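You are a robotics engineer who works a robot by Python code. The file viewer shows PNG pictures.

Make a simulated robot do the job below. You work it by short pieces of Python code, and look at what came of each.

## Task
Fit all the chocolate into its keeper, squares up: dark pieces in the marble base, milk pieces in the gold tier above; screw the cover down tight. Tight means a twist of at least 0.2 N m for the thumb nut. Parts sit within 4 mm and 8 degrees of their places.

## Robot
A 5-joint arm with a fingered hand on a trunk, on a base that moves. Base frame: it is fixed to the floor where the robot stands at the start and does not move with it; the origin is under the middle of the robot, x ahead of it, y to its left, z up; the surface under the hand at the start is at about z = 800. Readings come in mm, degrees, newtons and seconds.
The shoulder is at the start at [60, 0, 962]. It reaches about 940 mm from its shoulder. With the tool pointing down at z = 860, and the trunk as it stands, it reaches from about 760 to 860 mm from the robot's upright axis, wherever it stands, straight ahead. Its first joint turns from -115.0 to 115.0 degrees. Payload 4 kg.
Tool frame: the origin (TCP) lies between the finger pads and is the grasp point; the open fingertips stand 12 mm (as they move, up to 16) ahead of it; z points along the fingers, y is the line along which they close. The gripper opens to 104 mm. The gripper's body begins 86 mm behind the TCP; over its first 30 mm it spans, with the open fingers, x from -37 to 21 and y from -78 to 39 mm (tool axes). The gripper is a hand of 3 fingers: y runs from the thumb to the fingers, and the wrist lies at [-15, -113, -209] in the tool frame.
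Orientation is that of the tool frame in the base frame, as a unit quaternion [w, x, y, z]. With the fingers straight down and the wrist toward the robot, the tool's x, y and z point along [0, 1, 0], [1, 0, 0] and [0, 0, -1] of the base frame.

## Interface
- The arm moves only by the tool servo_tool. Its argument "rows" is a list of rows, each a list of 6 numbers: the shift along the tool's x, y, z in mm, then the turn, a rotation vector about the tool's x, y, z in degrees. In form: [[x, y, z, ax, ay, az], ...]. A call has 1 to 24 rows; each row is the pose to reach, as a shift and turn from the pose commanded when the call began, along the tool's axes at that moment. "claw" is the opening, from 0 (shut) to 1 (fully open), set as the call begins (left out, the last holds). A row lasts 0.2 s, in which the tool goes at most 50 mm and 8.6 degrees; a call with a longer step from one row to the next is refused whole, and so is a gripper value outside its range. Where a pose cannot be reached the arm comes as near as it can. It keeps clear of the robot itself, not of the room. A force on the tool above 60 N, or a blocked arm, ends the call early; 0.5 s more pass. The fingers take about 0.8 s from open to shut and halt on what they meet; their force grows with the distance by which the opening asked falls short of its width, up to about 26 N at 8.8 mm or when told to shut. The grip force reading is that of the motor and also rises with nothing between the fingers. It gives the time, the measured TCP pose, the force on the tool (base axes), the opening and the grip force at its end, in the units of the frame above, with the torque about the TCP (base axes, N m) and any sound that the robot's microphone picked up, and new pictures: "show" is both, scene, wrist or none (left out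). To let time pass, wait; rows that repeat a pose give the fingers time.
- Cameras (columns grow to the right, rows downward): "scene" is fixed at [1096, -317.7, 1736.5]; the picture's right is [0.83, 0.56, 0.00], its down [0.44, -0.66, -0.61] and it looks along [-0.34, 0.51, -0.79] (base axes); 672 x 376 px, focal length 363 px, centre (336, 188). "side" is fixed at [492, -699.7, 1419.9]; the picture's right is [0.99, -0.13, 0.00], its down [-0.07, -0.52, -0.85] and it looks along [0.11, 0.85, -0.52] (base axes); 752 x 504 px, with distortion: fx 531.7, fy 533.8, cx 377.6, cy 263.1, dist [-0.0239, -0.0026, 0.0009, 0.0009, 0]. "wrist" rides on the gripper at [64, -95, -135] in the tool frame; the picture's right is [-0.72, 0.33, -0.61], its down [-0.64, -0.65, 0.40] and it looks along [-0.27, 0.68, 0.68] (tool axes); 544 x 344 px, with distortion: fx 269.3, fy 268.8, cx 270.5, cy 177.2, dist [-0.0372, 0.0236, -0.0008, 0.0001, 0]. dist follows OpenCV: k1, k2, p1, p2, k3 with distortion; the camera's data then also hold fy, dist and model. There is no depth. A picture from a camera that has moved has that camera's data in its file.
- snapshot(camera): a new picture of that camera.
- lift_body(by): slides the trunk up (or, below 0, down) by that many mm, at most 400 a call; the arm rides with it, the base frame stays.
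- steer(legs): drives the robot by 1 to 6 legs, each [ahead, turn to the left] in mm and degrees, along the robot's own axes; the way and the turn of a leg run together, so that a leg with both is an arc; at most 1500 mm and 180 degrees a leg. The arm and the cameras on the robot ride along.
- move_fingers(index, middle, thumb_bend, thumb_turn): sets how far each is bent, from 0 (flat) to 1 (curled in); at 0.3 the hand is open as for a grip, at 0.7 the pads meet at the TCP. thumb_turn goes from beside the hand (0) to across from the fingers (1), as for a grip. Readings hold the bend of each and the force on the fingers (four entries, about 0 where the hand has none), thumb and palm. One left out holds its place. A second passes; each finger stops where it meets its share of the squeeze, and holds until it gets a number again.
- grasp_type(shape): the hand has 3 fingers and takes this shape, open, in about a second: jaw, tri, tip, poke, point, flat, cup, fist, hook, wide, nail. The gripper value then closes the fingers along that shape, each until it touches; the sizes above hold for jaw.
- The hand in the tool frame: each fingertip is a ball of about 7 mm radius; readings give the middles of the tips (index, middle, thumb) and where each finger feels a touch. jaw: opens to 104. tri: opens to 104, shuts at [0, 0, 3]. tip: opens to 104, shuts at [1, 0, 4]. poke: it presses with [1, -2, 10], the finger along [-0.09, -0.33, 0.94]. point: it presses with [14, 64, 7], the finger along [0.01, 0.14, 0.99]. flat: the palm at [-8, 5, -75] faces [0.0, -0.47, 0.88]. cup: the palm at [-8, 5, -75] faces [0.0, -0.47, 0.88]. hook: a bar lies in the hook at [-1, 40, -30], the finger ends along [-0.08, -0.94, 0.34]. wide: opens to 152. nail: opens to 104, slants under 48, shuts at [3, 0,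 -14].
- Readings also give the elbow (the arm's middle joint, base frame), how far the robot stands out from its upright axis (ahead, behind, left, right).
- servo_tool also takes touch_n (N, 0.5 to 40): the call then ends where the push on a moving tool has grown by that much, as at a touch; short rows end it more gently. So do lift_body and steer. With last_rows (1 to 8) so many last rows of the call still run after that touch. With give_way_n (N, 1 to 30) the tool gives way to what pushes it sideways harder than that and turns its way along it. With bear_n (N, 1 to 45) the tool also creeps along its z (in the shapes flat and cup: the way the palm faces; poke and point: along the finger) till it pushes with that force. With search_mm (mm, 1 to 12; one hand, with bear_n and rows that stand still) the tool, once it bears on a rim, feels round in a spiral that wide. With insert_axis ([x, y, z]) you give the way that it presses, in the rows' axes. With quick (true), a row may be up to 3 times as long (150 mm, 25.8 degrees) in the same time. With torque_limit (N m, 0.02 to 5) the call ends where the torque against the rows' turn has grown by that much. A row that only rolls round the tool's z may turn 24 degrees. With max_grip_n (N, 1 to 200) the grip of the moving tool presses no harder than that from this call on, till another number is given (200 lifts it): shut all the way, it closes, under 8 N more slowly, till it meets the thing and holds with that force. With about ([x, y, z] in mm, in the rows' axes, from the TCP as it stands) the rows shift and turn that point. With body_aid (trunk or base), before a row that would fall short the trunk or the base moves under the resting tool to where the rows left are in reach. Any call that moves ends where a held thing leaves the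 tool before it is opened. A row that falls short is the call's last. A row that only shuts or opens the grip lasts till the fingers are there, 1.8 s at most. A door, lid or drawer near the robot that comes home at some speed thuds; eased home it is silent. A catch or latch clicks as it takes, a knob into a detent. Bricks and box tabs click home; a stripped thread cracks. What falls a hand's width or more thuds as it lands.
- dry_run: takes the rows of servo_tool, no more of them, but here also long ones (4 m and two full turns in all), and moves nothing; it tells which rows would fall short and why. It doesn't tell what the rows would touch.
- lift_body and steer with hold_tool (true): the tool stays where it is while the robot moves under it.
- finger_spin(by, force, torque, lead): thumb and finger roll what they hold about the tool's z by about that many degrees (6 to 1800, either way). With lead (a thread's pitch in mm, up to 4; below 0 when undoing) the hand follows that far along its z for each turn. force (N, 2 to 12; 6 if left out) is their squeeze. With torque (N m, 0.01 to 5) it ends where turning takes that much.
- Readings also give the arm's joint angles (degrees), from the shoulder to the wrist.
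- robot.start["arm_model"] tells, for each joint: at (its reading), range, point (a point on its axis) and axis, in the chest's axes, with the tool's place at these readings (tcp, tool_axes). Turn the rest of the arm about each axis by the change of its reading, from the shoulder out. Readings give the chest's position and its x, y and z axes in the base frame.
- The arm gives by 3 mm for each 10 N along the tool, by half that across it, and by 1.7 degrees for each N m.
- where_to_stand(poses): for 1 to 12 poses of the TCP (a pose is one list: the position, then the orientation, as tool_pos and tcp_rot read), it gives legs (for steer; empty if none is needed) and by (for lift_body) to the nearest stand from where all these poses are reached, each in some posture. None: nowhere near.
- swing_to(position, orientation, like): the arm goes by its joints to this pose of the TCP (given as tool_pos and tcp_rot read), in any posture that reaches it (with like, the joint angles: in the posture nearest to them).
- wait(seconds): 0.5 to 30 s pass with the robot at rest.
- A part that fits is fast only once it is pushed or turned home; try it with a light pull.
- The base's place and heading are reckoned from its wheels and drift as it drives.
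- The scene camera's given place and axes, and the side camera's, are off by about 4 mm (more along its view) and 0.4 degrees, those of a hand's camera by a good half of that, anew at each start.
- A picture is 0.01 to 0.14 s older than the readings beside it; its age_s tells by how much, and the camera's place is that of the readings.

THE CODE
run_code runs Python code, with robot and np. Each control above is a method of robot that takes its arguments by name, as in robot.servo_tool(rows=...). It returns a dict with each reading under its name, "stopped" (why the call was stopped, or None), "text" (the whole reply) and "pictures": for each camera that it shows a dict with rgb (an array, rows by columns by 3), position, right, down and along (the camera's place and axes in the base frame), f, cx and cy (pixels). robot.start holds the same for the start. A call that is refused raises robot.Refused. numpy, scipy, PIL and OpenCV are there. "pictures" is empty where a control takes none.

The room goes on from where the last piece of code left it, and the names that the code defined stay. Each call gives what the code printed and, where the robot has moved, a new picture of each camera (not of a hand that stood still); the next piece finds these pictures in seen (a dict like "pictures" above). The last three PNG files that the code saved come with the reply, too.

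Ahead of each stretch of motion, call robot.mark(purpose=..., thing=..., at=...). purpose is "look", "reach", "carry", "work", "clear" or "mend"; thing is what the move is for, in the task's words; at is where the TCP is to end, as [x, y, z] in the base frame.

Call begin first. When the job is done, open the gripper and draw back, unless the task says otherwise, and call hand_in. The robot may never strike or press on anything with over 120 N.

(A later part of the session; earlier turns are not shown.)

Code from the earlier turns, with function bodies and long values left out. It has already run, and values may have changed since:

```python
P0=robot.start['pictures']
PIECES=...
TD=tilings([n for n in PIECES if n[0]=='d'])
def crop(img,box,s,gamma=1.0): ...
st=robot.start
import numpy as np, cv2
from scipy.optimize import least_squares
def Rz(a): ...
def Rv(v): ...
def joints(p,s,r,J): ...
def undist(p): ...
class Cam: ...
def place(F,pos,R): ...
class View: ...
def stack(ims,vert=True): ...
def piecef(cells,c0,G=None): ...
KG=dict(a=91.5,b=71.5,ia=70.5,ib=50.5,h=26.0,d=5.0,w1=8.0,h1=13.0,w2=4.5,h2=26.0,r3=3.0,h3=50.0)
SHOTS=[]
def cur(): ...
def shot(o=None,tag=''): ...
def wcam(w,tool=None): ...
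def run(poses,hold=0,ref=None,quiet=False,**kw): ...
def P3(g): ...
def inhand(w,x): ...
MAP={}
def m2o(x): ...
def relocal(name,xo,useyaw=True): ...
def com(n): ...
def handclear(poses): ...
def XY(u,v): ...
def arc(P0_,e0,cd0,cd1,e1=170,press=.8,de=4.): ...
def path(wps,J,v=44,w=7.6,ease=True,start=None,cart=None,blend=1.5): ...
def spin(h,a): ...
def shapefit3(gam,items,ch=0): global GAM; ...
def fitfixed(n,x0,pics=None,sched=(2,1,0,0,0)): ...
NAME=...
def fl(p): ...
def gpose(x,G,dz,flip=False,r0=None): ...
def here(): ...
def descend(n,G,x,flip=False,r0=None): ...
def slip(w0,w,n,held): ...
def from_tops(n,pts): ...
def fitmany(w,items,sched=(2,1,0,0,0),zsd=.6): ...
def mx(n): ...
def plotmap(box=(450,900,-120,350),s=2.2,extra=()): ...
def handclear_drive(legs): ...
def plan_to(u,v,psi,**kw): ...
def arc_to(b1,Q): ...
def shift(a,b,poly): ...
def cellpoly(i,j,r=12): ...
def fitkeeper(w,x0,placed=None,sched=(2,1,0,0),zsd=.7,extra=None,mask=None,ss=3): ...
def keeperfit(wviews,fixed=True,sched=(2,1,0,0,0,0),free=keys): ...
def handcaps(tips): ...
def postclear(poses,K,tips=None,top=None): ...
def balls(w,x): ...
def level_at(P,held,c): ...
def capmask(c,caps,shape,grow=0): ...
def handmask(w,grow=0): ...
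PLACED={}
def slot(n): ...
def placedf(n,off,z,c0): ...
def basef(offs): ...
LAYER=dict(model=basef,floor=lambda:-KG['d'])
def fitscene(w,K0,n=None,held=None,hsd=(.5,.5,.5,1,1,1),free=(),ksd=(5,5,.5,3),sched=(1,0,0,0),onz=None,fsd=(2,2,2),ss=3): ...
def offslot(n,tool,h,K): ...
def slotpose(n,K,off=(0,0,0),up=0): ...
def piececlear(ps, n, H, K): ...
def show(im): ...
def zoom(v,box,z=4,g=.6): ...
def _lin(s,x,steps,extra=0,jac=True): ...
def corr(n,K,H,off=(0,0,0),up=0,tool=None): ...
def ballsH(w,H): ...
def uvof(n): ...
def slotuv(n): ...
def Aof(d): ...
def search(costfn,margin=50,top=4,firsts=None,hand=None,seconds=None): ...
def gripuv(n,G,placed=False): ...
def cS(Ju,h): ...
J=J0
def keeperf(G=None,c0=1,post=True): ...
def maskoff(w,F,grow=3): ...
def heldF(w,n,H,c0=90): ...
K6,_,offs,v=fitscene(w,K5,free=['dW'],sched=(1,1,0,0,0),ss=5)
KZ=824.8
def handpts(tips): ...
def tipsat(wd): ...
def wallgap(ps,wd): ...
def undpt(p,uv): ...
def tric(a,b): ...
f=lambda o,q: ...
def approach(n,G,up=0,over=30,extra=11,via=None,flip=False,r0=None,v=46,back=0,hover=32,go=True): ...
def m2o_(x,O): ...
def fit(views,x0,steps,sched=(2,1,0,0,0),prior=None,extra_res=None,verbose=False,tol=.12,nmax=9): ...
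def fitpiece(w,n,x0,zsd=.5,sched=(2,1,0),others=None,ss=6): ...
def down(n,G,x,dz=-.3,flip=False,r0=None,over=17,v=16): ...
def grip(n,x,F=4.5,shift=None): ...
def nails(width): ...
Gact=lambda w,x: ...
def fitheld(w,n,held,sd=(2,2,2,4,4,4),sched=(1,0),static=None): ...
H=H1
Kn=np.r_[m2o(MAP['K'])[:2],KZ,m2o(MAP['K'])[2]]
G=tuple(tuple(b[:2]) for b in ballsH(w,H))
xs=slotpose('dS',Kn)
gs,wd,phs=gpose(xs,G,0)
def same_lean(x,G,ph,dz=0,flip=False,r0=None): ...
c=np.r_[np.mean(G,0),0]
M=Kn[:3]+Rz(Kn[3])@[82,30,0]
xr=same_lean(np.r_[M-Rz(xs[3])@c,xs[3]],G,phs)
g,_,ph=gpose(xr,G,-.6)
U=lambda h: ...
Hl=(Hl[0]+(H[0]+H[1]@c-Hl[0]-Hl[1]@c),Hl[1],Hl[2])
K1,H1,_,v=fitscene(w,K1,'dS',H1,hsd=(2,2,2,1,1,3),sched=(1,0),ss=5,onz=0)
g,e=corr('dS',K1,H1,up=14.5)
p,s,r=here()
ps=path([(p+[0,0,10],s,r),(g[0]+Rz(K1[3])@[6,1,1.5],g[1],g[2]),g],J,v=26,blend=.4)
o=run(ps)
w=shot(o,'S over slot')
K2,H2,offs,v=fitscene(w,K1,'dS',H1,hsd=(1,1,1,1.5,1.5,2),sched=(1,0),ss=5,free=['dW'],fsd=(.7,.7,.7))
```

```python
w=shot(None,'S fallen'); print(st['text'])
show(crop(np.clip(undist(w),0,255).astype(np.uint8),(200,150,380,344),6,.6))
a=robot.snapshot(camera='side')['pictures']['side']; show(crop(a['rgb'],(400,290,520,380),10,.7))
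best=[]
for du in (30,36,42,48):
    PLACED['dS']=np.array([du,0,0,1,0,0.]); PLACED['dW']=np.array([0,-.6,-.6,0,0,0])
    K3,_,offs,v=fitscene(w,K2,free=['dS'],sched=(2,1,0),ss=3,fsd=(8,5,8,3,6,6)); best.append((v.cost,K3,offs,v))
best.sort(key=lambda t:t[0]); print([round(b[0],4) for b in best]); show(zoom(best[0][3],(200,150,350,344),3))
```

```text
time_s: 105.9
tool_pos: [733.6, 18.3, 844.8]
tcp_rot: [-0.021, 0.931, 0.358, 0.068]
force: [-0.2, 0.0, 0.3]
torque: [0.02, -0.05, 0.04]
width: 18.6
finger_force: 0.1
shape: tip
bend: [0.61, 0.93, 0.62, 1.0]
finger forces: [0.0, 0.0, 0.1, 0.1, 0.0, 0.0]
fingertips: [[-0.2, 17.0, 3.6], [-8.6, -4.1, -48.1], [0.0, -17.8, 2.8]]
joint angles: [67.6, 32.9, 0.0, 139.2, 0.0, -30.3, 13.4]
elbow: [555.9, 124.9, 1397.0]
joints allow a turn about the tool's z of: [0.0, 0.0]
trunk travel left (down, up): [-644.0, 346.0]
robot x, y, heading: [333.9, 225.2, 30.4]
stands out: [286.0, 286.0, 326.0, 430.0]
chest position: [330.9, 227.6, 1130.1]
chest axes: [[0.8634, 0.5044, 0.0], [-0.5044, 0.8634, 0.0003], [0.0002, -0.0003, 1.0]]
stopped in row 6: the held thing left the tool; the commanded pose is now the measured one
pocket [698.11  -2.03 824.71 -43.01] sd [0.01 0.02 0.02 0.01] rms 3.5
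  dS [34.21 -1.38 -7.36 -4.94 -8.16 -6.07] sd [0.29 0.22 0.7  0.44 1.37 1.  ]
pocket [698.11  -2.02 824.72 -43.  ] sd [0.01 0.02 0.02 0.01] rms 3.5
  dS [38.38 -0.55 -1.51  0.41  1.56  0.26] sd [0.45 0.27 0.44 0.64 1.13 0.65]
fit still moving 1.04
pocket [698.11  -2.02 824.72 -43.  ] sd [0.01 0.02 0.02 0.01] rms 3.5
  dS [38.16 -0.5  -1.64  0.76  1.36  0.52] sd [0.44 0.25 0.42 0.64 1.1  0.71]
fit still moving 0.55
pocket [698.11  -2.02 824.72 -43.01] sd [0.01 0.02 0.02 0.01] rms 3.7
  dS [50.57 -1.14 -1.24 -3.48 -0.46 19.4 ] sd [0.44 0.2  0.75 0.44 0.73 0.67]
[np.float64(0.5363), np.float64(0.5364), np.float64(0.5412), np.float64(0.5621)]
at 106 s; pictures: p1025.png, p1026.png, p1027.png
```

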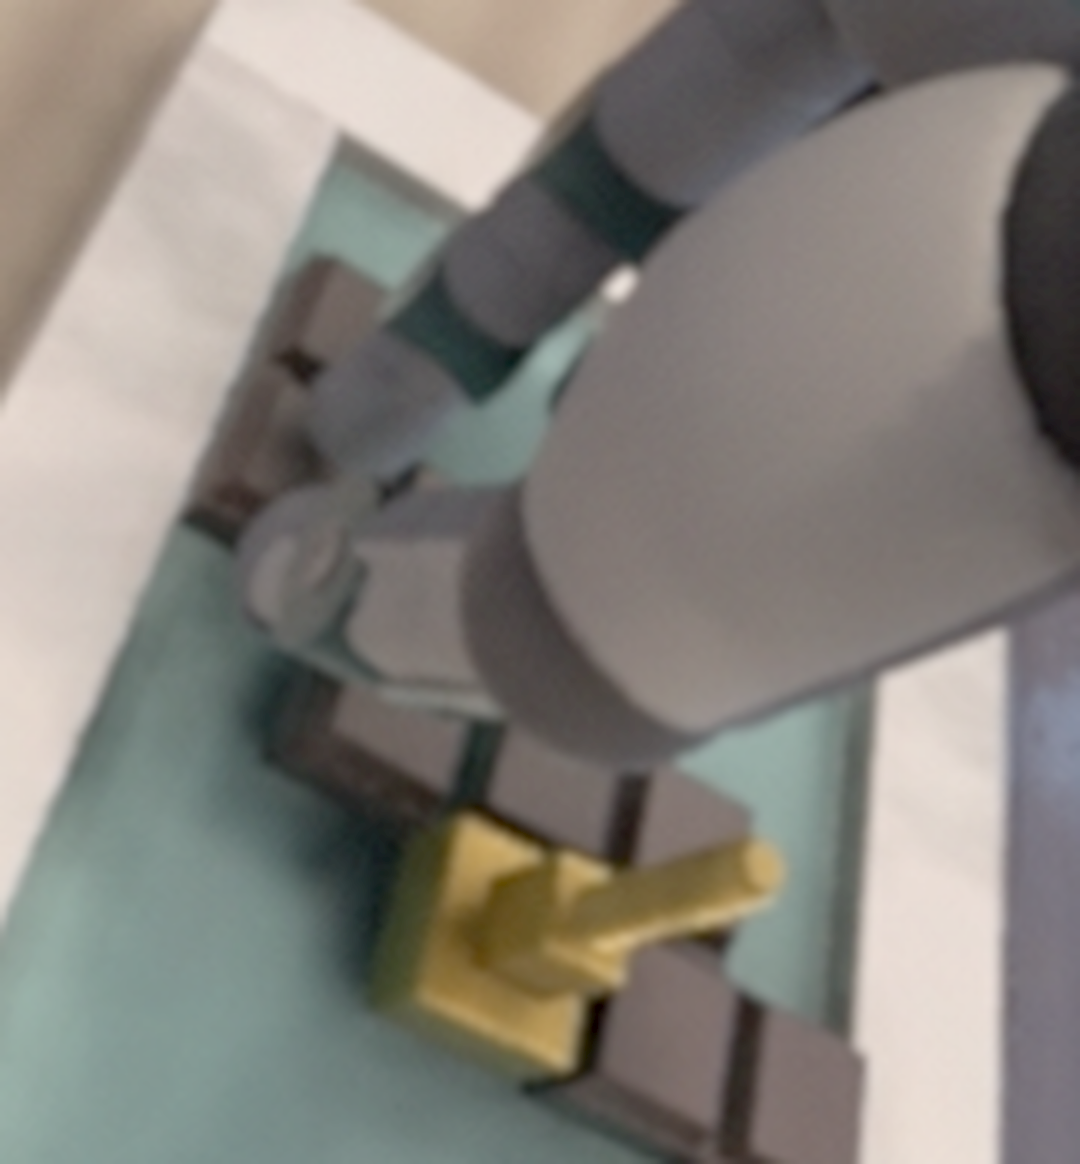

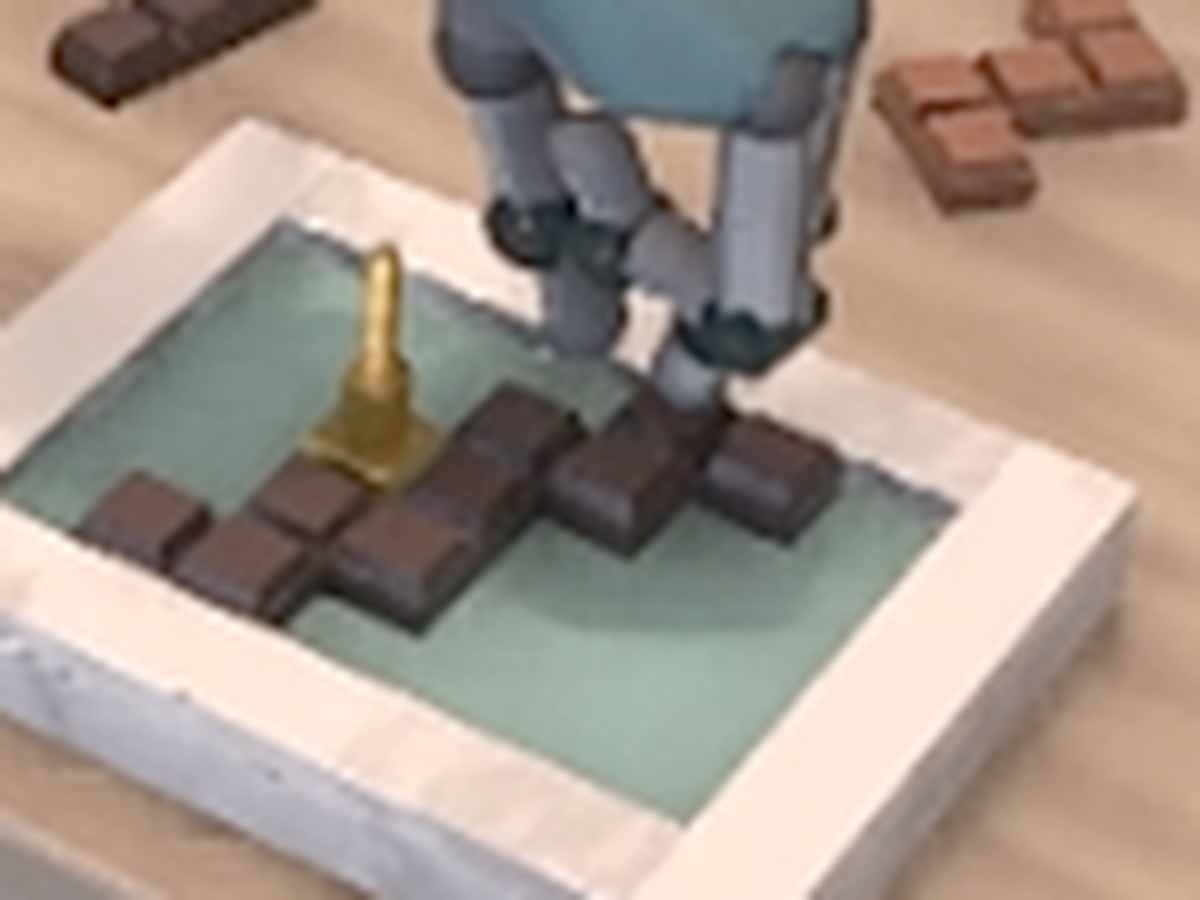

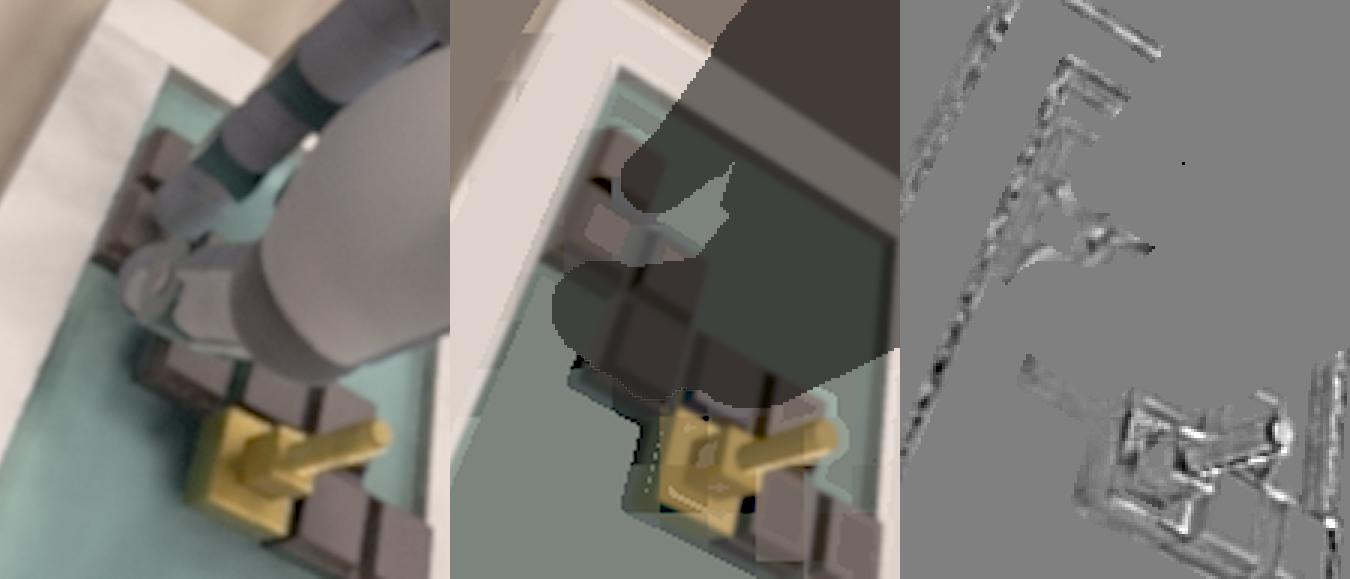

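```python
src='''
def fitscene(w,K0,n=None,held=None,hsd=(1,1,1,1.5,1.5,2),free=(),ksd=(5,5,1.5,3),sched=(1,0),onz=None,fsd=(1.5,1.5,1.5),ss=4,tsd=.35,quiet=False,mask=None):
    """pocket (x,y,z,turn), a small lean of the whole hand, the held piece (6, about its middle, own axes), and some placed pieces"""
    cam0=wcam(w); p,R=w['tool']; nf=len(fsd); x0=np.r_[K0,np.zeros(8),np.ravel([np.r_[PLACED[m],np.zeros(6)][:nf] for m in free])]
    steps=[.4,.4,.5,.3]+([.3,.3,.3,1,1,.6] if n else [0]*6)+[.4,.4]+[.3,.3,.6,.3,1,1][:nf]*len(free); pr=list(ksd)+list(hsd)+[tsd]*2+list(fsd)*len(free)
    if n: c=held[2]; HF=[(v-c,k) for v,k in piecef(PIECES[n]['cells'],90)]; Pc=R@(held[0]+held[1]@c); Rc=R@held[1]
    def fn(x):
        Q=Rv([x[10],x[11],0]); cam=Cam(w,p+Q@(cam0.pos-p),cam0.R@Q.T)
        offs=dict(PLACED,**{m:(x[12+nf*k:12+nf*k+nf]) for k,m in enumerate(free)})
        F=place(LAYER['model'](offs),x[:3],Rz(x[3]))
        if n: F=F+place(HF,p+Q@(Pc+Rc@x[4:7]),Q@Rc@Rv(x[7:10]))
        return cam,F
    ex=None
    if onz is not None: ex=lambda x:np.array([((p+Pc+Rc@x[4:7])[2]-x[2]-onz)/.1])
    m_=handmask(w,.5) if mask is None else mask
    v=View(fn,x0,m_,sig=.9,ss=ss,near=3,margin=10); x,sd=fit([v],x0,steps,sched=sched,prior=(x0,pr),extra_res=ex,nmax=12)
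    K=x[:4]; print('pocket',K.round(2),'lean',(R.T@[x[10],x[11],0])[:2].round(2),'rms %.1f'%v.rms); h=None
    if n:
        Rn=held[1]@Rv(x[7:10]); h=(held[0]+held[1]@c+held[1]@x[4:7]-Rn@c,Rn,c); print(' held moved',x[4:10].round(2),'sd',sd[4:10].round(2)); print(' off slot (du,dv,dyaw,up,tilt u,v)',offslot(n,(p,Rv([x[10],x[11],0])@R),h,K).round(2),'balls',ballsH(w,h))
    offs={m:x[12+nf*k:12+nf*k+nf] for k,m in enumerate(free)}
    for k,m in enumerate(free): print(' ',m,offs[m].round(2),'sd',sd[12+nf*k:12+nf*k+nf].round(2))
    return K,h,offs,v
def ballsH(w,H): return [(H[1].T@(w['tips'][k]-H[0])).round(1).tolist() for k in (2,0)]
'''
exec(src); open('vis.py','a').write(src)
w=SHOTS[-1]; w['tips']=np.array([[0,9,4.],[-8,-4,-48],[0,-9,3.]])
PLACED['dS']=np.array([38.3,-.5,-1.5]); PLACED['dW']=np.array([0,-.6,-.6])
K3,_,offs,v=fitscene(w,K3,free=['dS','dW'],sched=(1,0),ss=5); show(v.pic(2))
del PLACED['dS']; _=fitscene(SHOTS[36],K6,free=['dW'],ss=5); print(SHOTS[36]['tag'])
```

```text
pocket [698.13  -2.05 824.54 -42.93] lean [0.3  0.02] rms 3.1
  dS [38.85 -1.1  -1.46] sd [0.07 0.1  0.21]
  dW [-0.87 -0.97 -0.72] sd [0.05 0.03 0.12]
pocket [698.53   8.42 824.55 -43.07] lean [ 0.01 -0.08] rms 3.0
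  dW [ 0.25 -0.63 -0.73] sd [0.05 0.05 0.13]
above W
at 106 s; pictures: p1028.png
```

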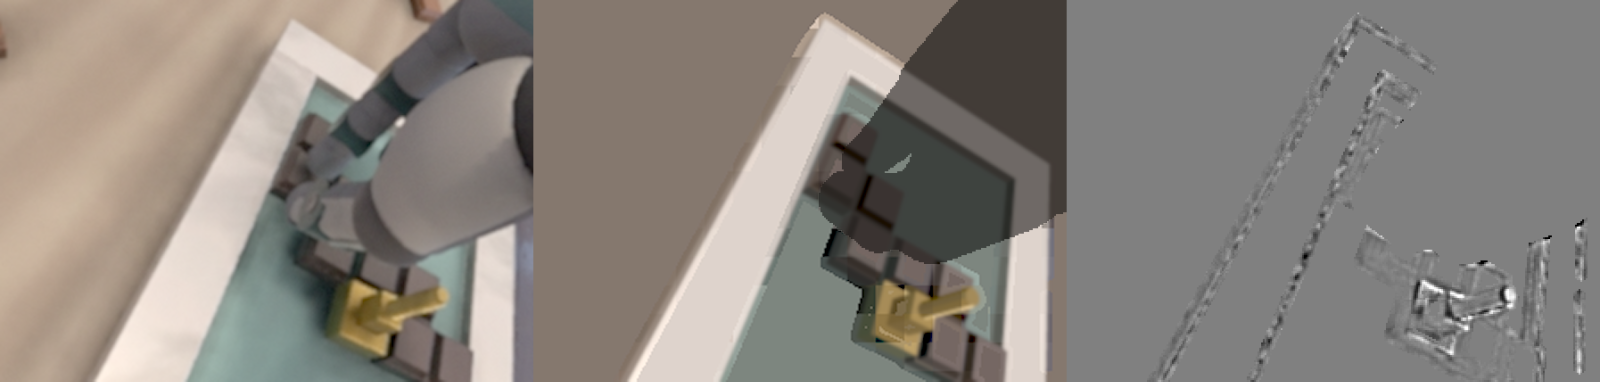

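```python
PLACED['dW']=offs['dW'].copy(); oS=offs['dS'].copy(); del MAP['dS']
xS=slotpose('dS',K3,off=oS); GS=((3.5,19),(55.7,19))
g,wd,ph=gpose(xS,GS,0.8); p,s,r=here(); print(ph,g,p)
U=lambda h:(g[0]+[0,0,h],g[1],g[2])
ps=[P3((p*.5+U(17)[0]*.5,(s+g[1])/2,(r+g[2])/2)),P3(U(17)),P3(U(16)),P3(U(8)),P3(U(2)),P3(U(0))]; print(postclear(ps,K3,tipsat(49)))
robot.mark(purpose='mend',thing=NAME['dS'],at=fl(g[0]))
o=run(ps,claw=48/104); w=shot(o,'around S2')
PLACED['dS']=oS; K4,_,offs,v=fitscene(w,K3,free=['dS'],ss=5); show(v.pic(2)); xS=slotpose('dS',K4,off=offs['dS']); print(balls(w,xS))
```

```text
5.5106823861946905 (array([744.60328599,   5.54431546, 830.06843704]), np.float64(141.5589343941576), np.float64(8.998632417623623)) [732.19718012  17.06749586 845.61170942]
(17.9, 'pose', 5, 'part', 1)
t=108.0 at [744.6   5.8 830.7] rd-cmd [array([0.7, 1.3, 0.6]), array([-0.7, -0.3,  1.7])] [ 0.14 -0.04 -0.15] F [0.1, -1.2, 3.5] w 47.1 grip 0.2
['touch: [-, -, [-6.2, -33.7, 11.0]]']
pocket [697.94  -0.88 823.99 -42.89] lean [0.31 0.21] rms 2.9
  dS [38.54 -1.21 -1.68] sd [0.09 0.08 0.28]
[array([-0.9, 17.9, 10.7]), array([62.3, 19.1,  9.9])]
at 108 s; pictures: scene, wrist, side, p1029.png
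```

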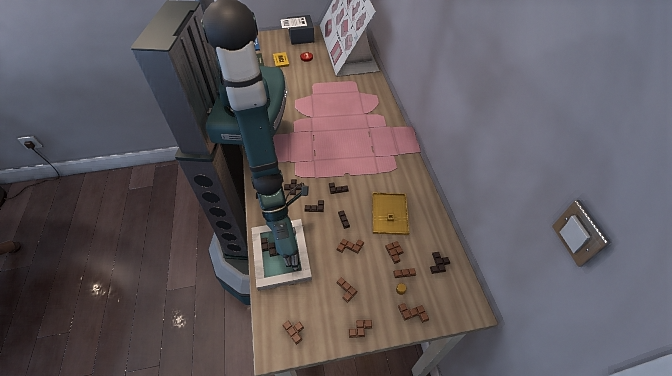

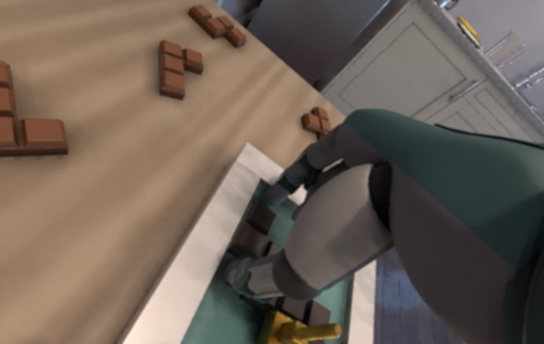

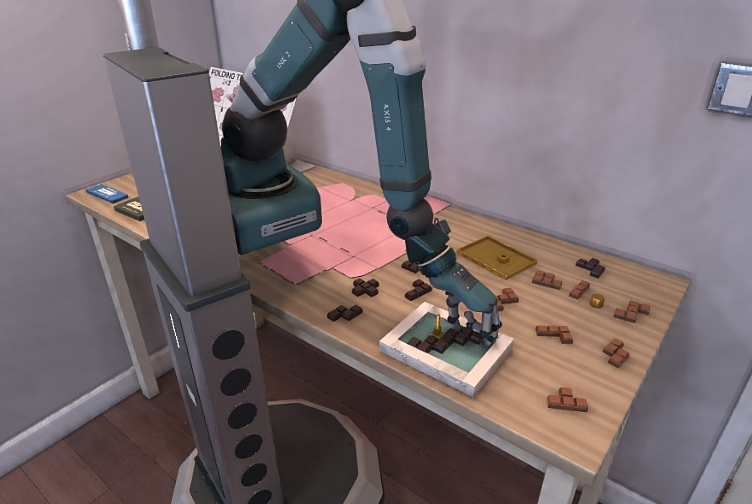

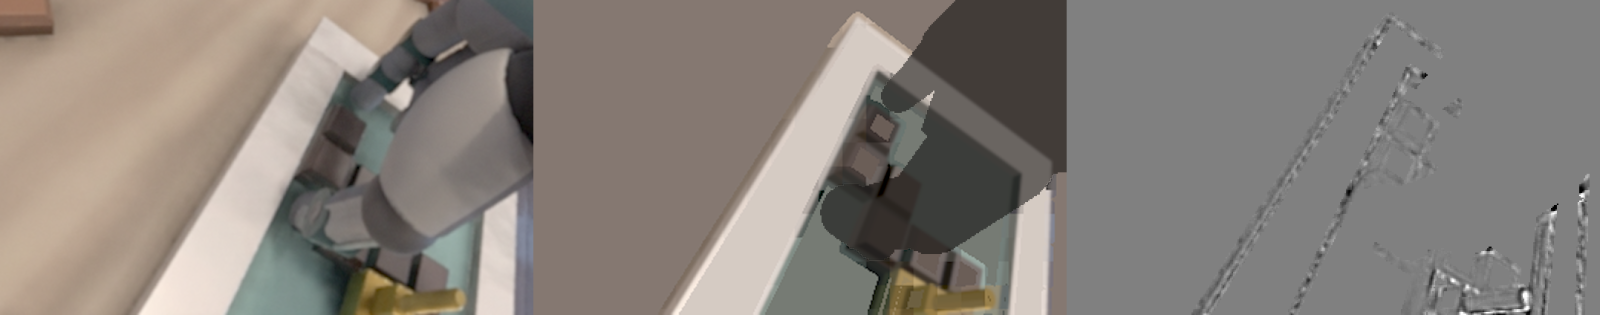

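```python
p,s,r=here(); P=P3((p+Rz(K4[3])@[-1,.5,1.3],s,r))
o=run([P,P,P],claw=0,max_grip_n=3); w=shot(o,'grip S2'); PLACED['dS']=offs['dS']
K4,_,offs,v=fitscene(w,K4,free=['dS'],ss=5); xS=slotpose('dS',K4,off=offs['dS']); print(balls(w,xS)); H=inhand(w,xS)+(com('dS'),)
ps=[]
for du in (31,20,10,3.5,.8,.3):
    g,e=corr('dS',K4,H,off=(du,.15,0),up=0.2); ps.append(P3(g))
print(e,postclear(ps,K4))
robot.mark(purpose='carry',thing=NAME['dS'],at=fl(g[0]))
o=run(ps,touch_n=4); w=shot(o,'S slid'); PLACED['dS']=np.array([.3,0,0.])
K5,_,offs,v=fitscene(w,K4,free=['dS','dW'],sched=(2,1,0),ss=5); show(v.pic(2)); show(zoom(v,(180,160,330,330)))
```

```text
t=109.6 at [744.1   6.9 831.7] rd-cmd [array([ 1.5,  1.5, -0.9]), array([-2. , -1. , -0.8])] [ 0.08 -0.06 -0.01] F [-0.7, 0.0, -0.1] w 35.6 grip 2.9
['mean force: [-0.17, -0.15, 0.83]', 'touch: [[-0.4, 18.1, 5.7], -, [-1.0, -22.5, 4.9]]']
pocket [697.98  -1.87 825.02 -42.9 ] lean [0.31 0.15] rms 3.0
  dS [37.01  0.22 -1.77] sd [0.11 0.1  0.28]
[array([ 3. , 17.7, 10.6]), array([53.2, 18.4, 10.1])]
[-0.75174683  0.56881737 -0.01496379] (15.8, 'pose', 5, 'part', 9)
t=111.7 at [717.3  32.7 831.6] rd-cmd [array([ 0.7,  1.7, -0.2]), array([-1.1, -0.5, -0.8])] [-0.03 -0.04  0.13] F [-0.2, 0.0, 0.9] w 33.9 grip 3.2
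['touch: [[-0.5, 18.7, 4.6], -, [-1.6, -20.2, 3.9]]']
pocket [698.07  -1.26 824.21 -43.11] lean [0.23 0.11] rms 2.4
  dS [ 0.74 -0.59  0.31] sd [0.08 0.09 0.23]
  dW [-0.9  -0.96 -0.41] sd [0.04 0.03 0.09]
at 112 s; pictures: scene, wrist, side, p1030.png, p1031.png
```

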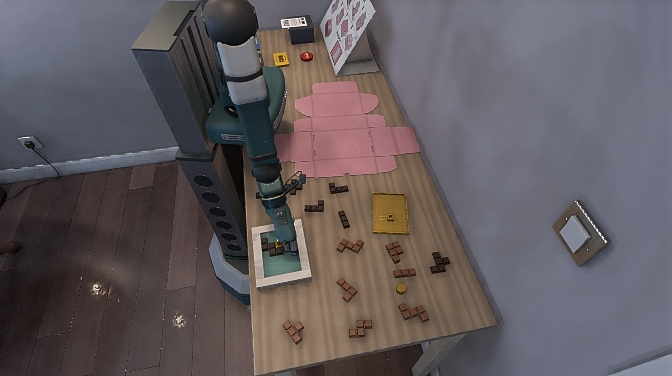

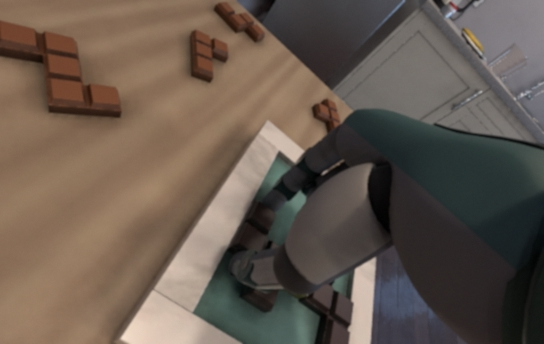

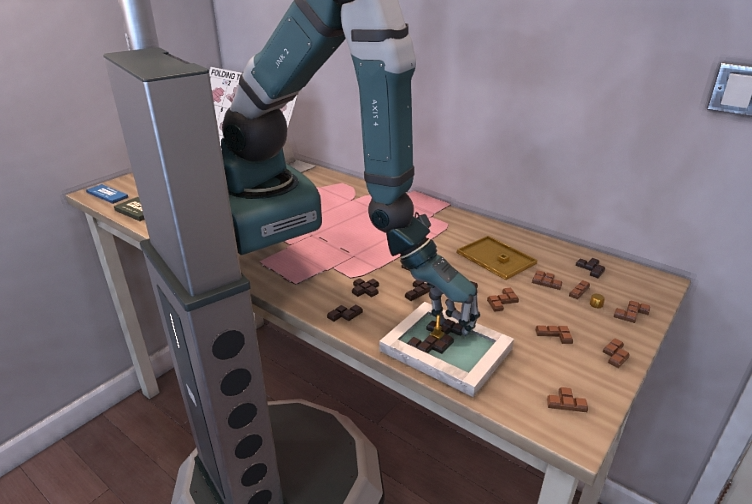

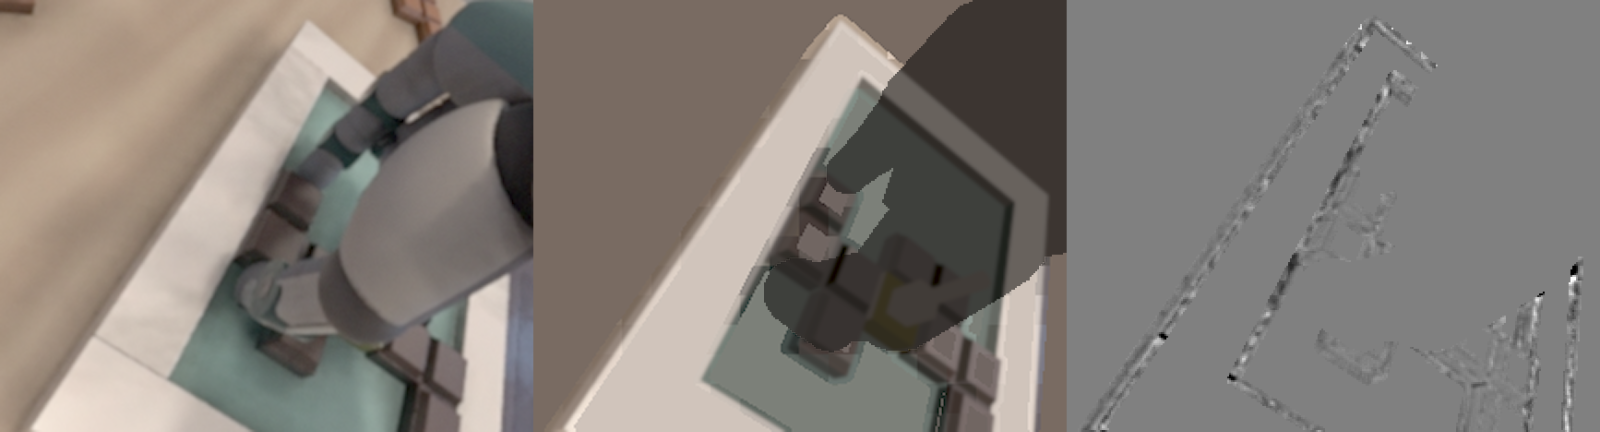

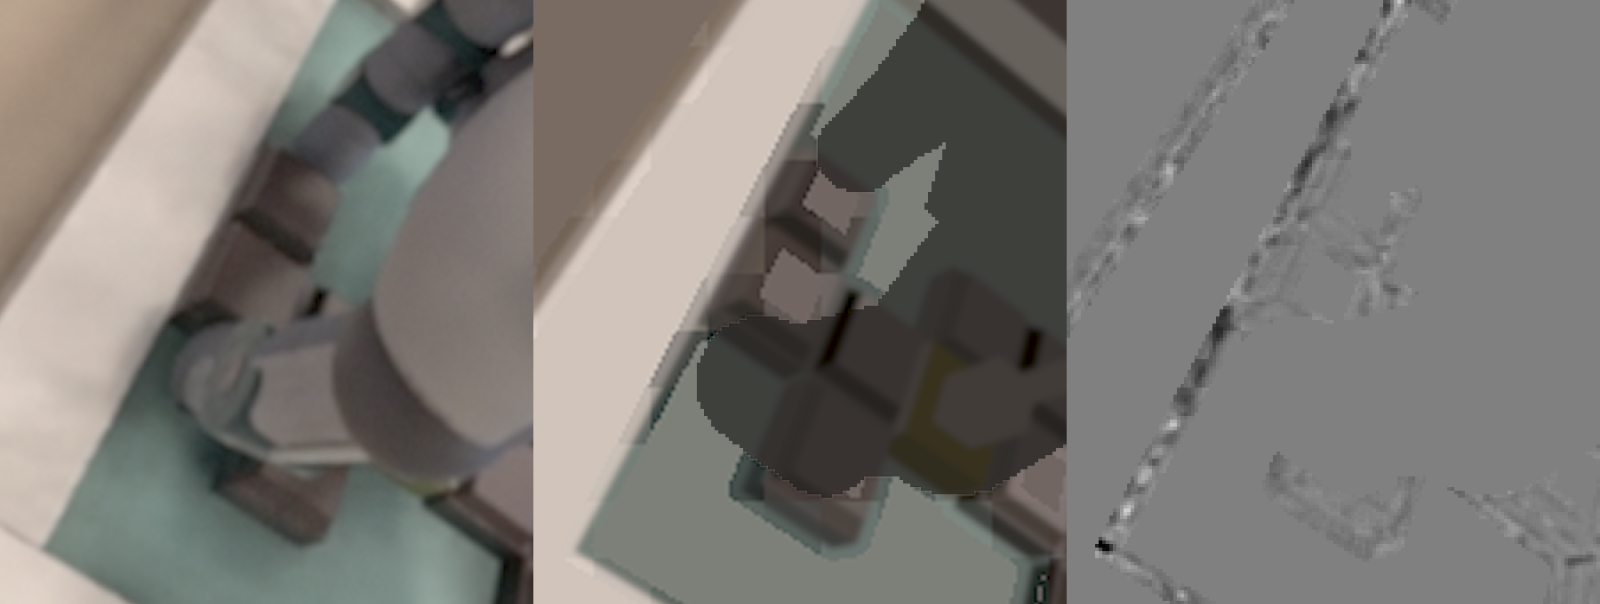

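```python
PLACED['dS']=offs['dS'].copy(); PLACED['dW']=offs['dW'].copy(); K5[2]=824.5
p,s,r=here(); robot.mark(purpose='clear',thing=NAME['dS'],at=fl(p+[0,0,55]))
o=run([cur()],claw=47/104); tips=np.array(o['fingertips']); print(tips)
xW=slotpose('dW',K5,off=PLACED['dW'])
# thumb ball 2.5 mm short of the left face of the W's middle row; the index stays free on the other side
yt=-tips[2][1]; uth=10.4-6.9-2.5; Gp=((uth,19),(uth+yt+tips[0][1],19)); g,wd,ph=gpose(xW,Gp,2.0); print(ph,g,Gp)
ps=path([(np.r_[p[:2],888],s,r),(np.r_[g[0][:2],888],g[1],g[2]),(g[0]+[0,0,4],g[1],g[2])],J,v=30,blend=.35)+[P3(g)]
print(len(ps),postclear(ps,K5,tips),np.linalg.norm((g[0]-J)[:2]))
robot.mark(purpose='mend',thing=NAME['dW'],at=fl(g[0]))
assert postclear(ps,K5,tips)[0]>4
o=run(ps); w=shot(o,'beside W')
K6,_,offs,v=fitscene(w,K5,free=['dS','dW'],sched=(1,0),ss=5); show(v.pic(2)); print(balls(w,slotpose('dW',K6,off=offs['dW'])))
```

```text
t=112.7 at [717.2  32.7 831.5] rd-cmd [array([ 0.7,  1.3, -0.1]), array([-1.1, -0.8, -0.7])] [-0.01 -0.02  0.05] F [0.4, 0.1, 0.0] w 47.0 grip 0.0
['mean force: [0.74, -0.07, 0.03]']
[[ -0.2  31.4   3.8]
 [ -9.4  -4.2 -49.4]
 [ -1.6 -31.7   2.9]]
-0.6596958575055207 (array([677.05823466, -11.83856559, 830.95139885]), np.float64(142.06493650016634), np.float64(-1.087600281550467)) ((1.0, 19), (np.float64(64.1), 19))
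8 (8.8, 'pose', 7, 'part', 0) 399.4495097909579
t=114.7 at [676.9 -11.5 831.5] rd-cmd [array([0.2, 0.8, 1.3]), array([-0.7,  0.6,  1.3])] [0.16 0.07 0.11] F [0.2, 0.6, 3.0] w 48.0 grip 0.1
['touch: [-, -, [3.3, -36.5, 12.3]]']
pocket [698.48  -1.81 825.08 -43.15] lean [ 0.14 -0.06] rms 2.7
  dS [ 0.81 -0.44  0.42] sd [0.02 0.03 0.07]
  dW [-0.59 -0.71 -0.31] sd [0.05 0.04 0.09]
[array([-1.5, 18. , 10. ]), array([63. , 18.6,  9.9])]
at 115 s; pictures: scene, wrist, side, p1032.png
```

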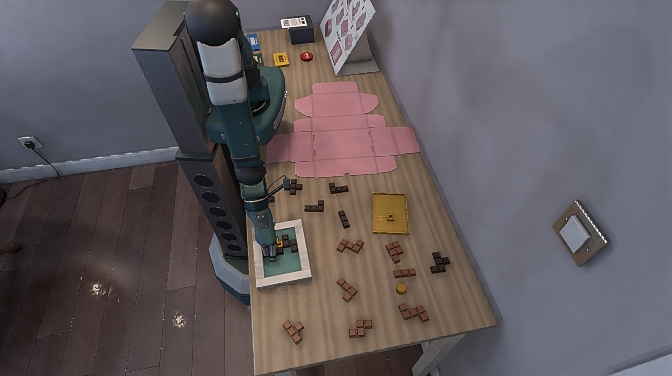

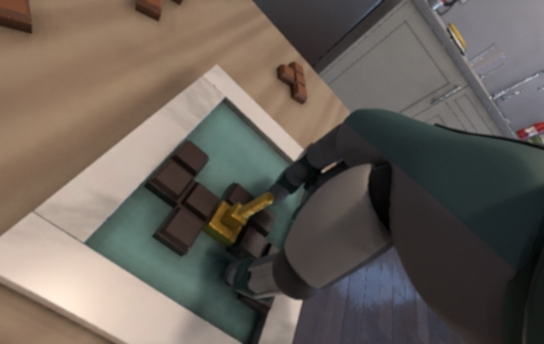

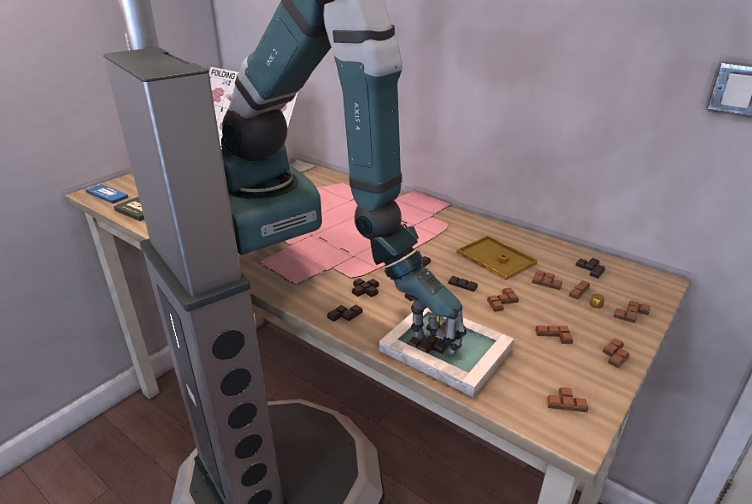

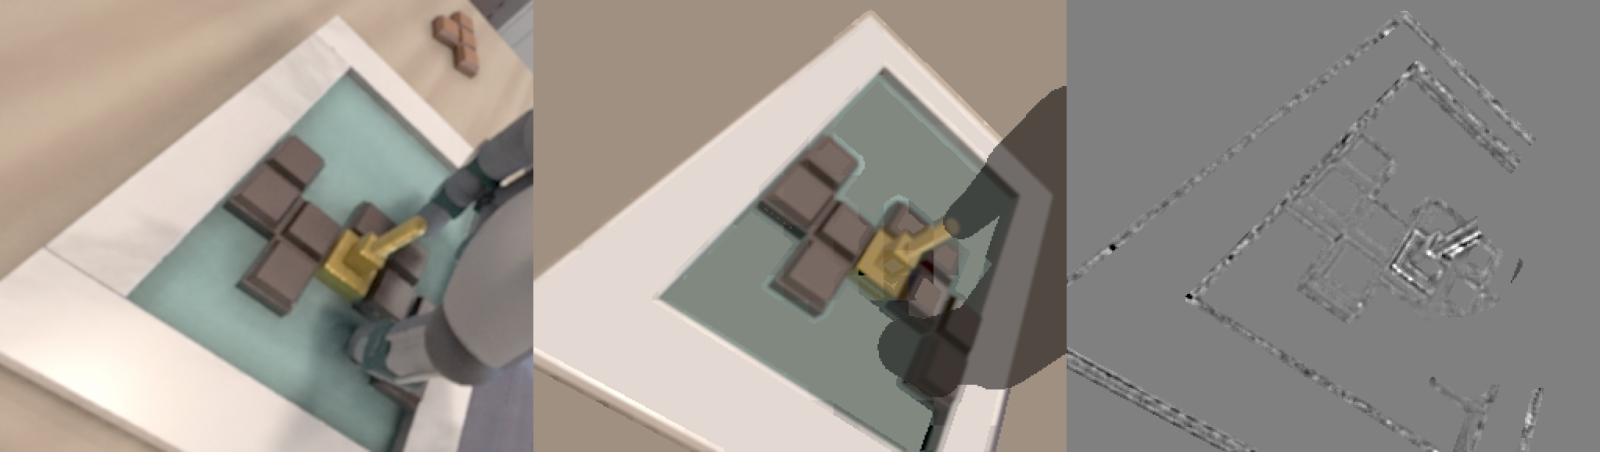

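```python
PLACED.update(offs)
for k in (-1,-2,36):
    ww=SHOTS[k]; fr=['dS','dW'] if k<0 else ['dW']; keep=dict(PLACED)
    if k>0: del PLACED['dS']; PLACED['dW']=np.array([.2,-.6,-.7])
    _=fitscene(ww,K6 if k<0 else np.array([698.53,8.42,824.55,-43.07]),free=fr,sched=(1,0),ss=6,fsd=(2,2,2,2,.05,.05)); PLACED.update(keep)
```

```text
pocket [698.49  -1.81 825.08 -43.15] lean [ 0.14 -0.04] rms 2.7
  dS [ 0.59 -0.38  0.49  0.43  0.01 -0.03] sd [0.07 0.03 0.08 0.12 0.05 0.05]
  dW [-1.09 -0.36 -0.53  0.7   0.01  0.01] sd [0.11 0.08 0.1  0.14 0.05 0.05]
pocket [698.08  -1.27 824.18 -43.11] lean [0.24 0.13] rms 2.4
  dS [ 0.17 -0.    0.21  1.39 -0.    0.  ] sd [0.21 0.21 0.22 0.42 0.05 0.05]
  dW [-0.88 -1.02 -0.43 -0.05  0.02  0.03] sd [0.06 0.09 0.09 0.09 0.05 0.05]
pocket [698.53   8.42 824.54 -43.07] lean [ 0.01 -0.08] rms 3.0
  dW [ 0.1  -0.57 -0.64  0.38 -0.   -0.  ] sd [0.16 0.1  0.13 0.34 0.05 0.05]
at 115 s; pictures: none, as the robot has not moved
```

```python
src='''
FLUP=0.5
def basef(offs):
    F=keeperf()
    for n,o in offs.items(): F+=placedf(n,o,-KG['d']+FLUP,30)
    return F
LAYER=dict(model=basef,floor=lambda:-KG['d']+FLUP)
'''
exec(src); open('vis.py','a').write(src)
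PLACED['dS']=np.array([.55,-.35,.5]); PLACED['dW']=np.array([-.9,-.5,-.5])
p,s,r=here(); Q=Rz(K6[3])
o=run([P3((p+Q@[3.5,-.8,1.0],s,r)),P3((p+Q@[6.2,-1,1.0],s,r))]); w=shot(o,'nudged W')
K7,_,offs,v=fitscene(w,K6,free=['dS','dW'],sched=(1,0),ss=5); print(balls(w,slotpose('dW',K7,off=offs['dW'])))
```

```text
t=115.6 at [680.5 -16.1 832.8] rd-cmd [array([0.5, 1.2, 0.6]), array([-2.3,  0.9,  1.1])] [-0.   -0.02  0.07] F [0.0, -0.3, 0.2] w 46.9 grip 0.0
pocket [698.3   -1.12 825.93 -43.18] lean [0.08 0.1 ] rms 2.6
  dS [ 0.58 -0.45  0.49] sd [0.02 0.03 0.07]
  dW [-0.08 -0.34 -1.18] sd [0.1  0.05 0.11]
[array([ 6.5, 16.6, 10.2]), array([68.8, 17.6,  9.8])]
at 116 s; pictures: scene, wrist, side
```

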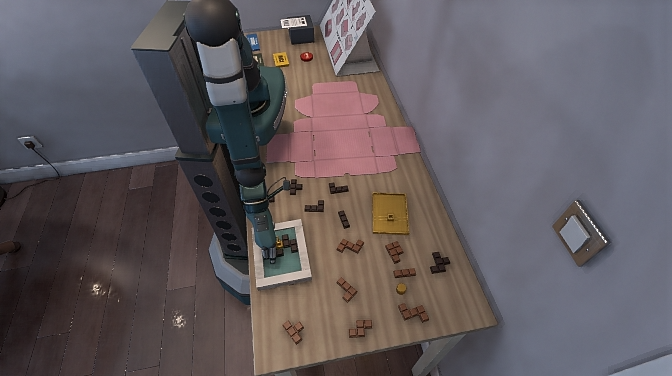

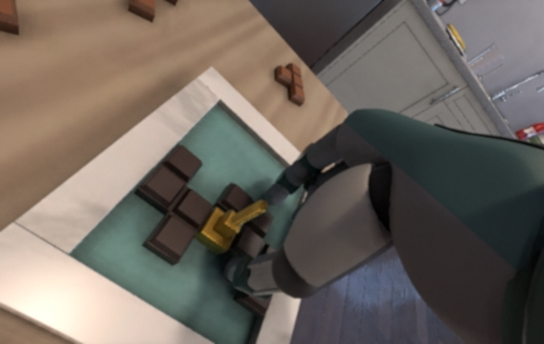

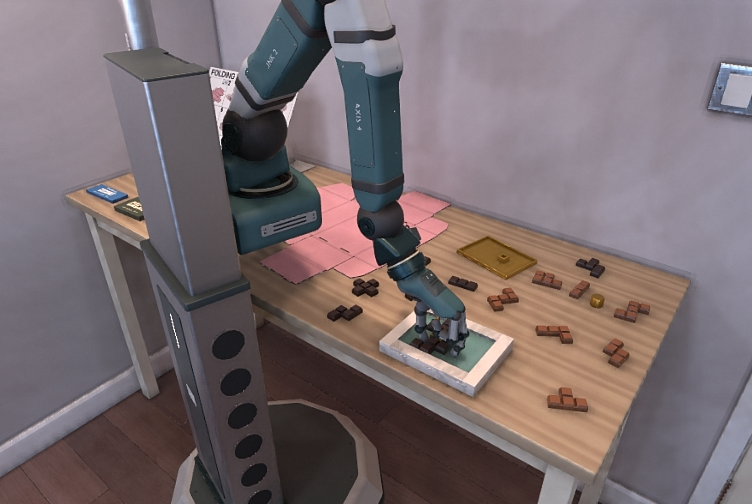

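```python
p,s,r=here(); Q=Rz(K7[3])
ps=[P3((p+Q@[.7,0,0],s,r)),P3((p+Q@[.7,0,0],s,r))]+path([(p+Q@[-2,0,20],s,r),(p+Q@[-2,-4,72],s,r)],J,v=30,start=P3((p+Q@[.7,0,0],s,r))); print(postclear(ps,K7))
robot.mark(purpose='clear',thing=NAME['dW'],at=fl(ps[-1][0]))
o=run(ps); w=shot(o,'above W,S'); PLACED.update(offs)
K8,_,offs,v=fitscene(w,K7,free=['dS','dW'],sched=(1,0),ss=5); PLACED.update(offs); relocal('K',K8[[0,1,3]]); show(v.pic(2))
print(PIECES['dJ']['cells'],slot('dJ'),TD[0]['dJ'])
GJ=((56.4,2),(-15.6,2)); print(gripuv('dJ',GJ),gripuv('dJ',GJ,True))
print(robot.start['arm_model'])
```

```text
(5.8, 'pose', 0, 'part', 0)
t=117.8 at [676.2 -17.1 904.7] rd-cmd [array([ 0.8,  3.3, -1.4]), array([-1.3, -0.9,  0.9])] [-0.03 -0.08  0.05] F [0.5, 0.1, 0.3] w 46.8 grip 0.0
pocket [697.94  -1.   825.49 -43.16] lean [ 0.19 -0.1 ] rms 2.9
  dS [ 0.67 -0.4   0.46] sd [0.02 0.03 0.08]
  dW [ 5.04 -0.57 -0.01] sd [0.05 0.04 0.1 ]
[(0, 1), (0, 0), (1, 0), (2, 0)] ([(1, 4), (0, 4), (0, 3), (0, 2)], array([-55.,  25.])) (3, (0, 4))
(array([296.71953621, 706.53271473]), np.float64(179.19240184740232)) (array([434.96625539, 516.37011435]), np.float64(1.1999999999999886))
{'at': [-68.69, 20.74, 0.0, 81.29, 0.0, 40.95, -0.05], 'range': [[-112.0, 112.0], [-18.0, 155.0], [0.0, 0.0], [2.0, 147.0], [0.0, 0.0], [-115.0, 115.0], [-172.0, 172.0]], 'point': [[60.0, -0.2, -99.9], [60.0, -0.2, 0.1], [73.1, 33.4, 95.3], [116.4, 144.3, 304.2], [159.6, 254.9, 317.1], [245.3, 474.7, 266.9], [260.6, 513.9, 211.0]], 'axis': [[0.0, 0.0002, -1.0], [-0.9316, 0.3634, 0.0001], [0.0, 0.0, 0.0], [-0.9316, 0.3634, 0.0001], [0.0, 0.0, 0.0], [-0.9316, 0.3634, 0.0001], [0.2188, 0.5609, -0.7984]], 'slides': [False, False, False, False, False, False, False], 'tcp': [272.5, 585.9, 57.7], 'tool_axes': [[-0.9319, 0.3627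, -0.0005], [0.3627, 0.9319, 0.0003], [0.0006, 0.0001, -1.0]]}
at 118 s; pictures: scene, wrist, side, p1033.png
```

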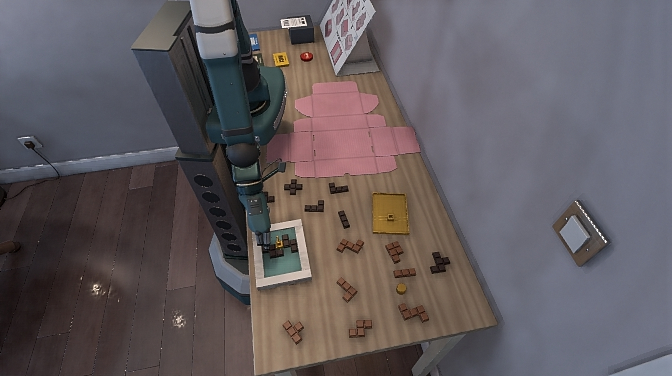

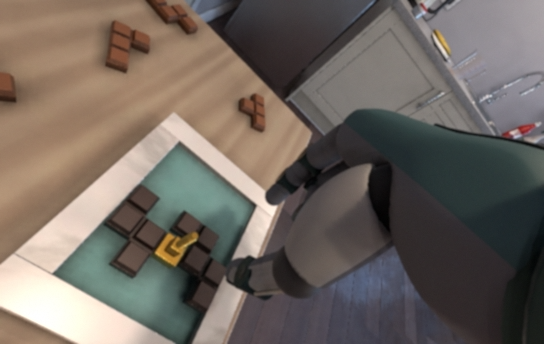

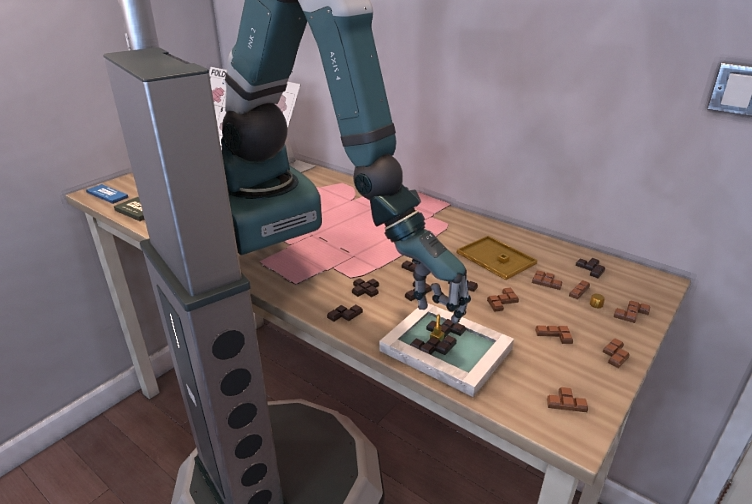

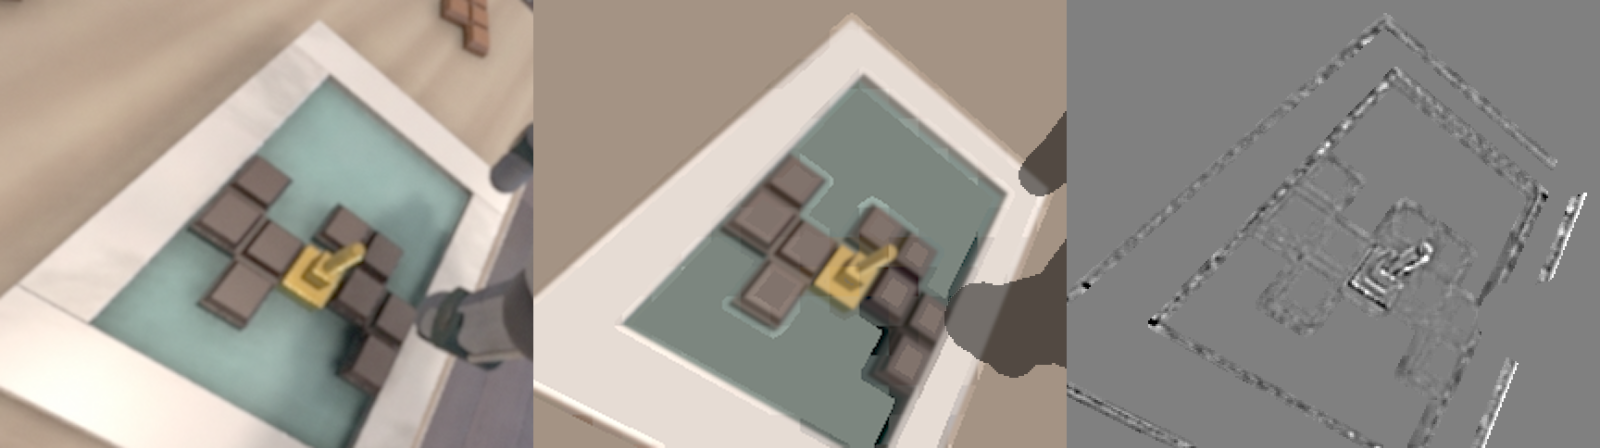

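```python
GJ=((-16.4,3),(55.6,3))
def cA(Ju,h):
    f=lambda P:(np.linalg.norm(P-Ju,axis=1),Aof(P-Ju))
    rj,aj=f(gripuv('dJ',GJ,True)[0]); rp,ap=f(gripuv('dJ',GJ)[0]); rz,az=f(uvof('dZ')); rl,al=f(slotuv('dL'))
    ok=(rj<556)&(rj>500)&(aj>8.8)&(rp<775)&(abs(az-h)<100)&(abs(al-h)<100)
    return np.where(ok,25*az,np.inf)
legs=search(cA,top=6,margin=48,firsts=[None]+[(d,t) for d in range(-700,1,50) for t in range(-90,91,10)],seconds=(np.arange(-900,601,10.),np.arange(-120,121,2.)))
```

```text
cost 1600 [[-250.0, 70.0], [-490.0, 12.0]] J [522. -31.] heading A 67 margins [110. 200. 387.]
cost 1603 [[-250.0, 70.0], [-480.0, 16.0]] J [519. -15.] heading A 71 margins [110. 183. 387.]
cost 1605 [[-150.0, 60.0], [-560.0, 26.0]] J [520. -10.] heading A 71 margins [ 93. 177. 328.]
cost 1605 [[-50.0, 40.0], [-670.0, 54.0]] J [523. -32.] heading A 79 margins [ 69. 188. 314.]
cost 1607 [[-100.0, 50.0], [-600.0, 44.0]] J [518.   0.] heading A 79 margins [ 83. 160. 317.]
cost 1607 [[-200.0, 60.0], [-530.0, 34.0]] J [521. -15.] heading A 79 margins [100. 174. 374.]
at 118 s; pictures: none, as the robot has not moved
```

```python
ims=[]
for k in (36,len(SHOTS)-1,40):
    ww=SHOTS[k]; c=wcam(ww); im=cv2.resize(np.clip(255*(np.clip(undist(ww),0,255)/255)**.6,0,255).astype(np.uint8),None,fx=2,fy=2)
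    for u in range(200,1301,100):
        for vv in range(-600,301,100):
            X=np.r_[XY(u,vv),0]
            if c.c(X)[2]>50:
                q=(c.uv(X)*2).astype(int); cv2.circle(im,tuple(q.tolist()),3,(255,255,0) if (u,vv)!=(800,-100) else (255,0,0),-1)
    ims.append(im[:, 400:])
show(stack(ims[:2],vert=False)); show(cv2.resize(P0['scene']['rgb'],None,fx=2,fy=2))
```

```text
at 118 s; pictures: p1034.png, p1035.png
```

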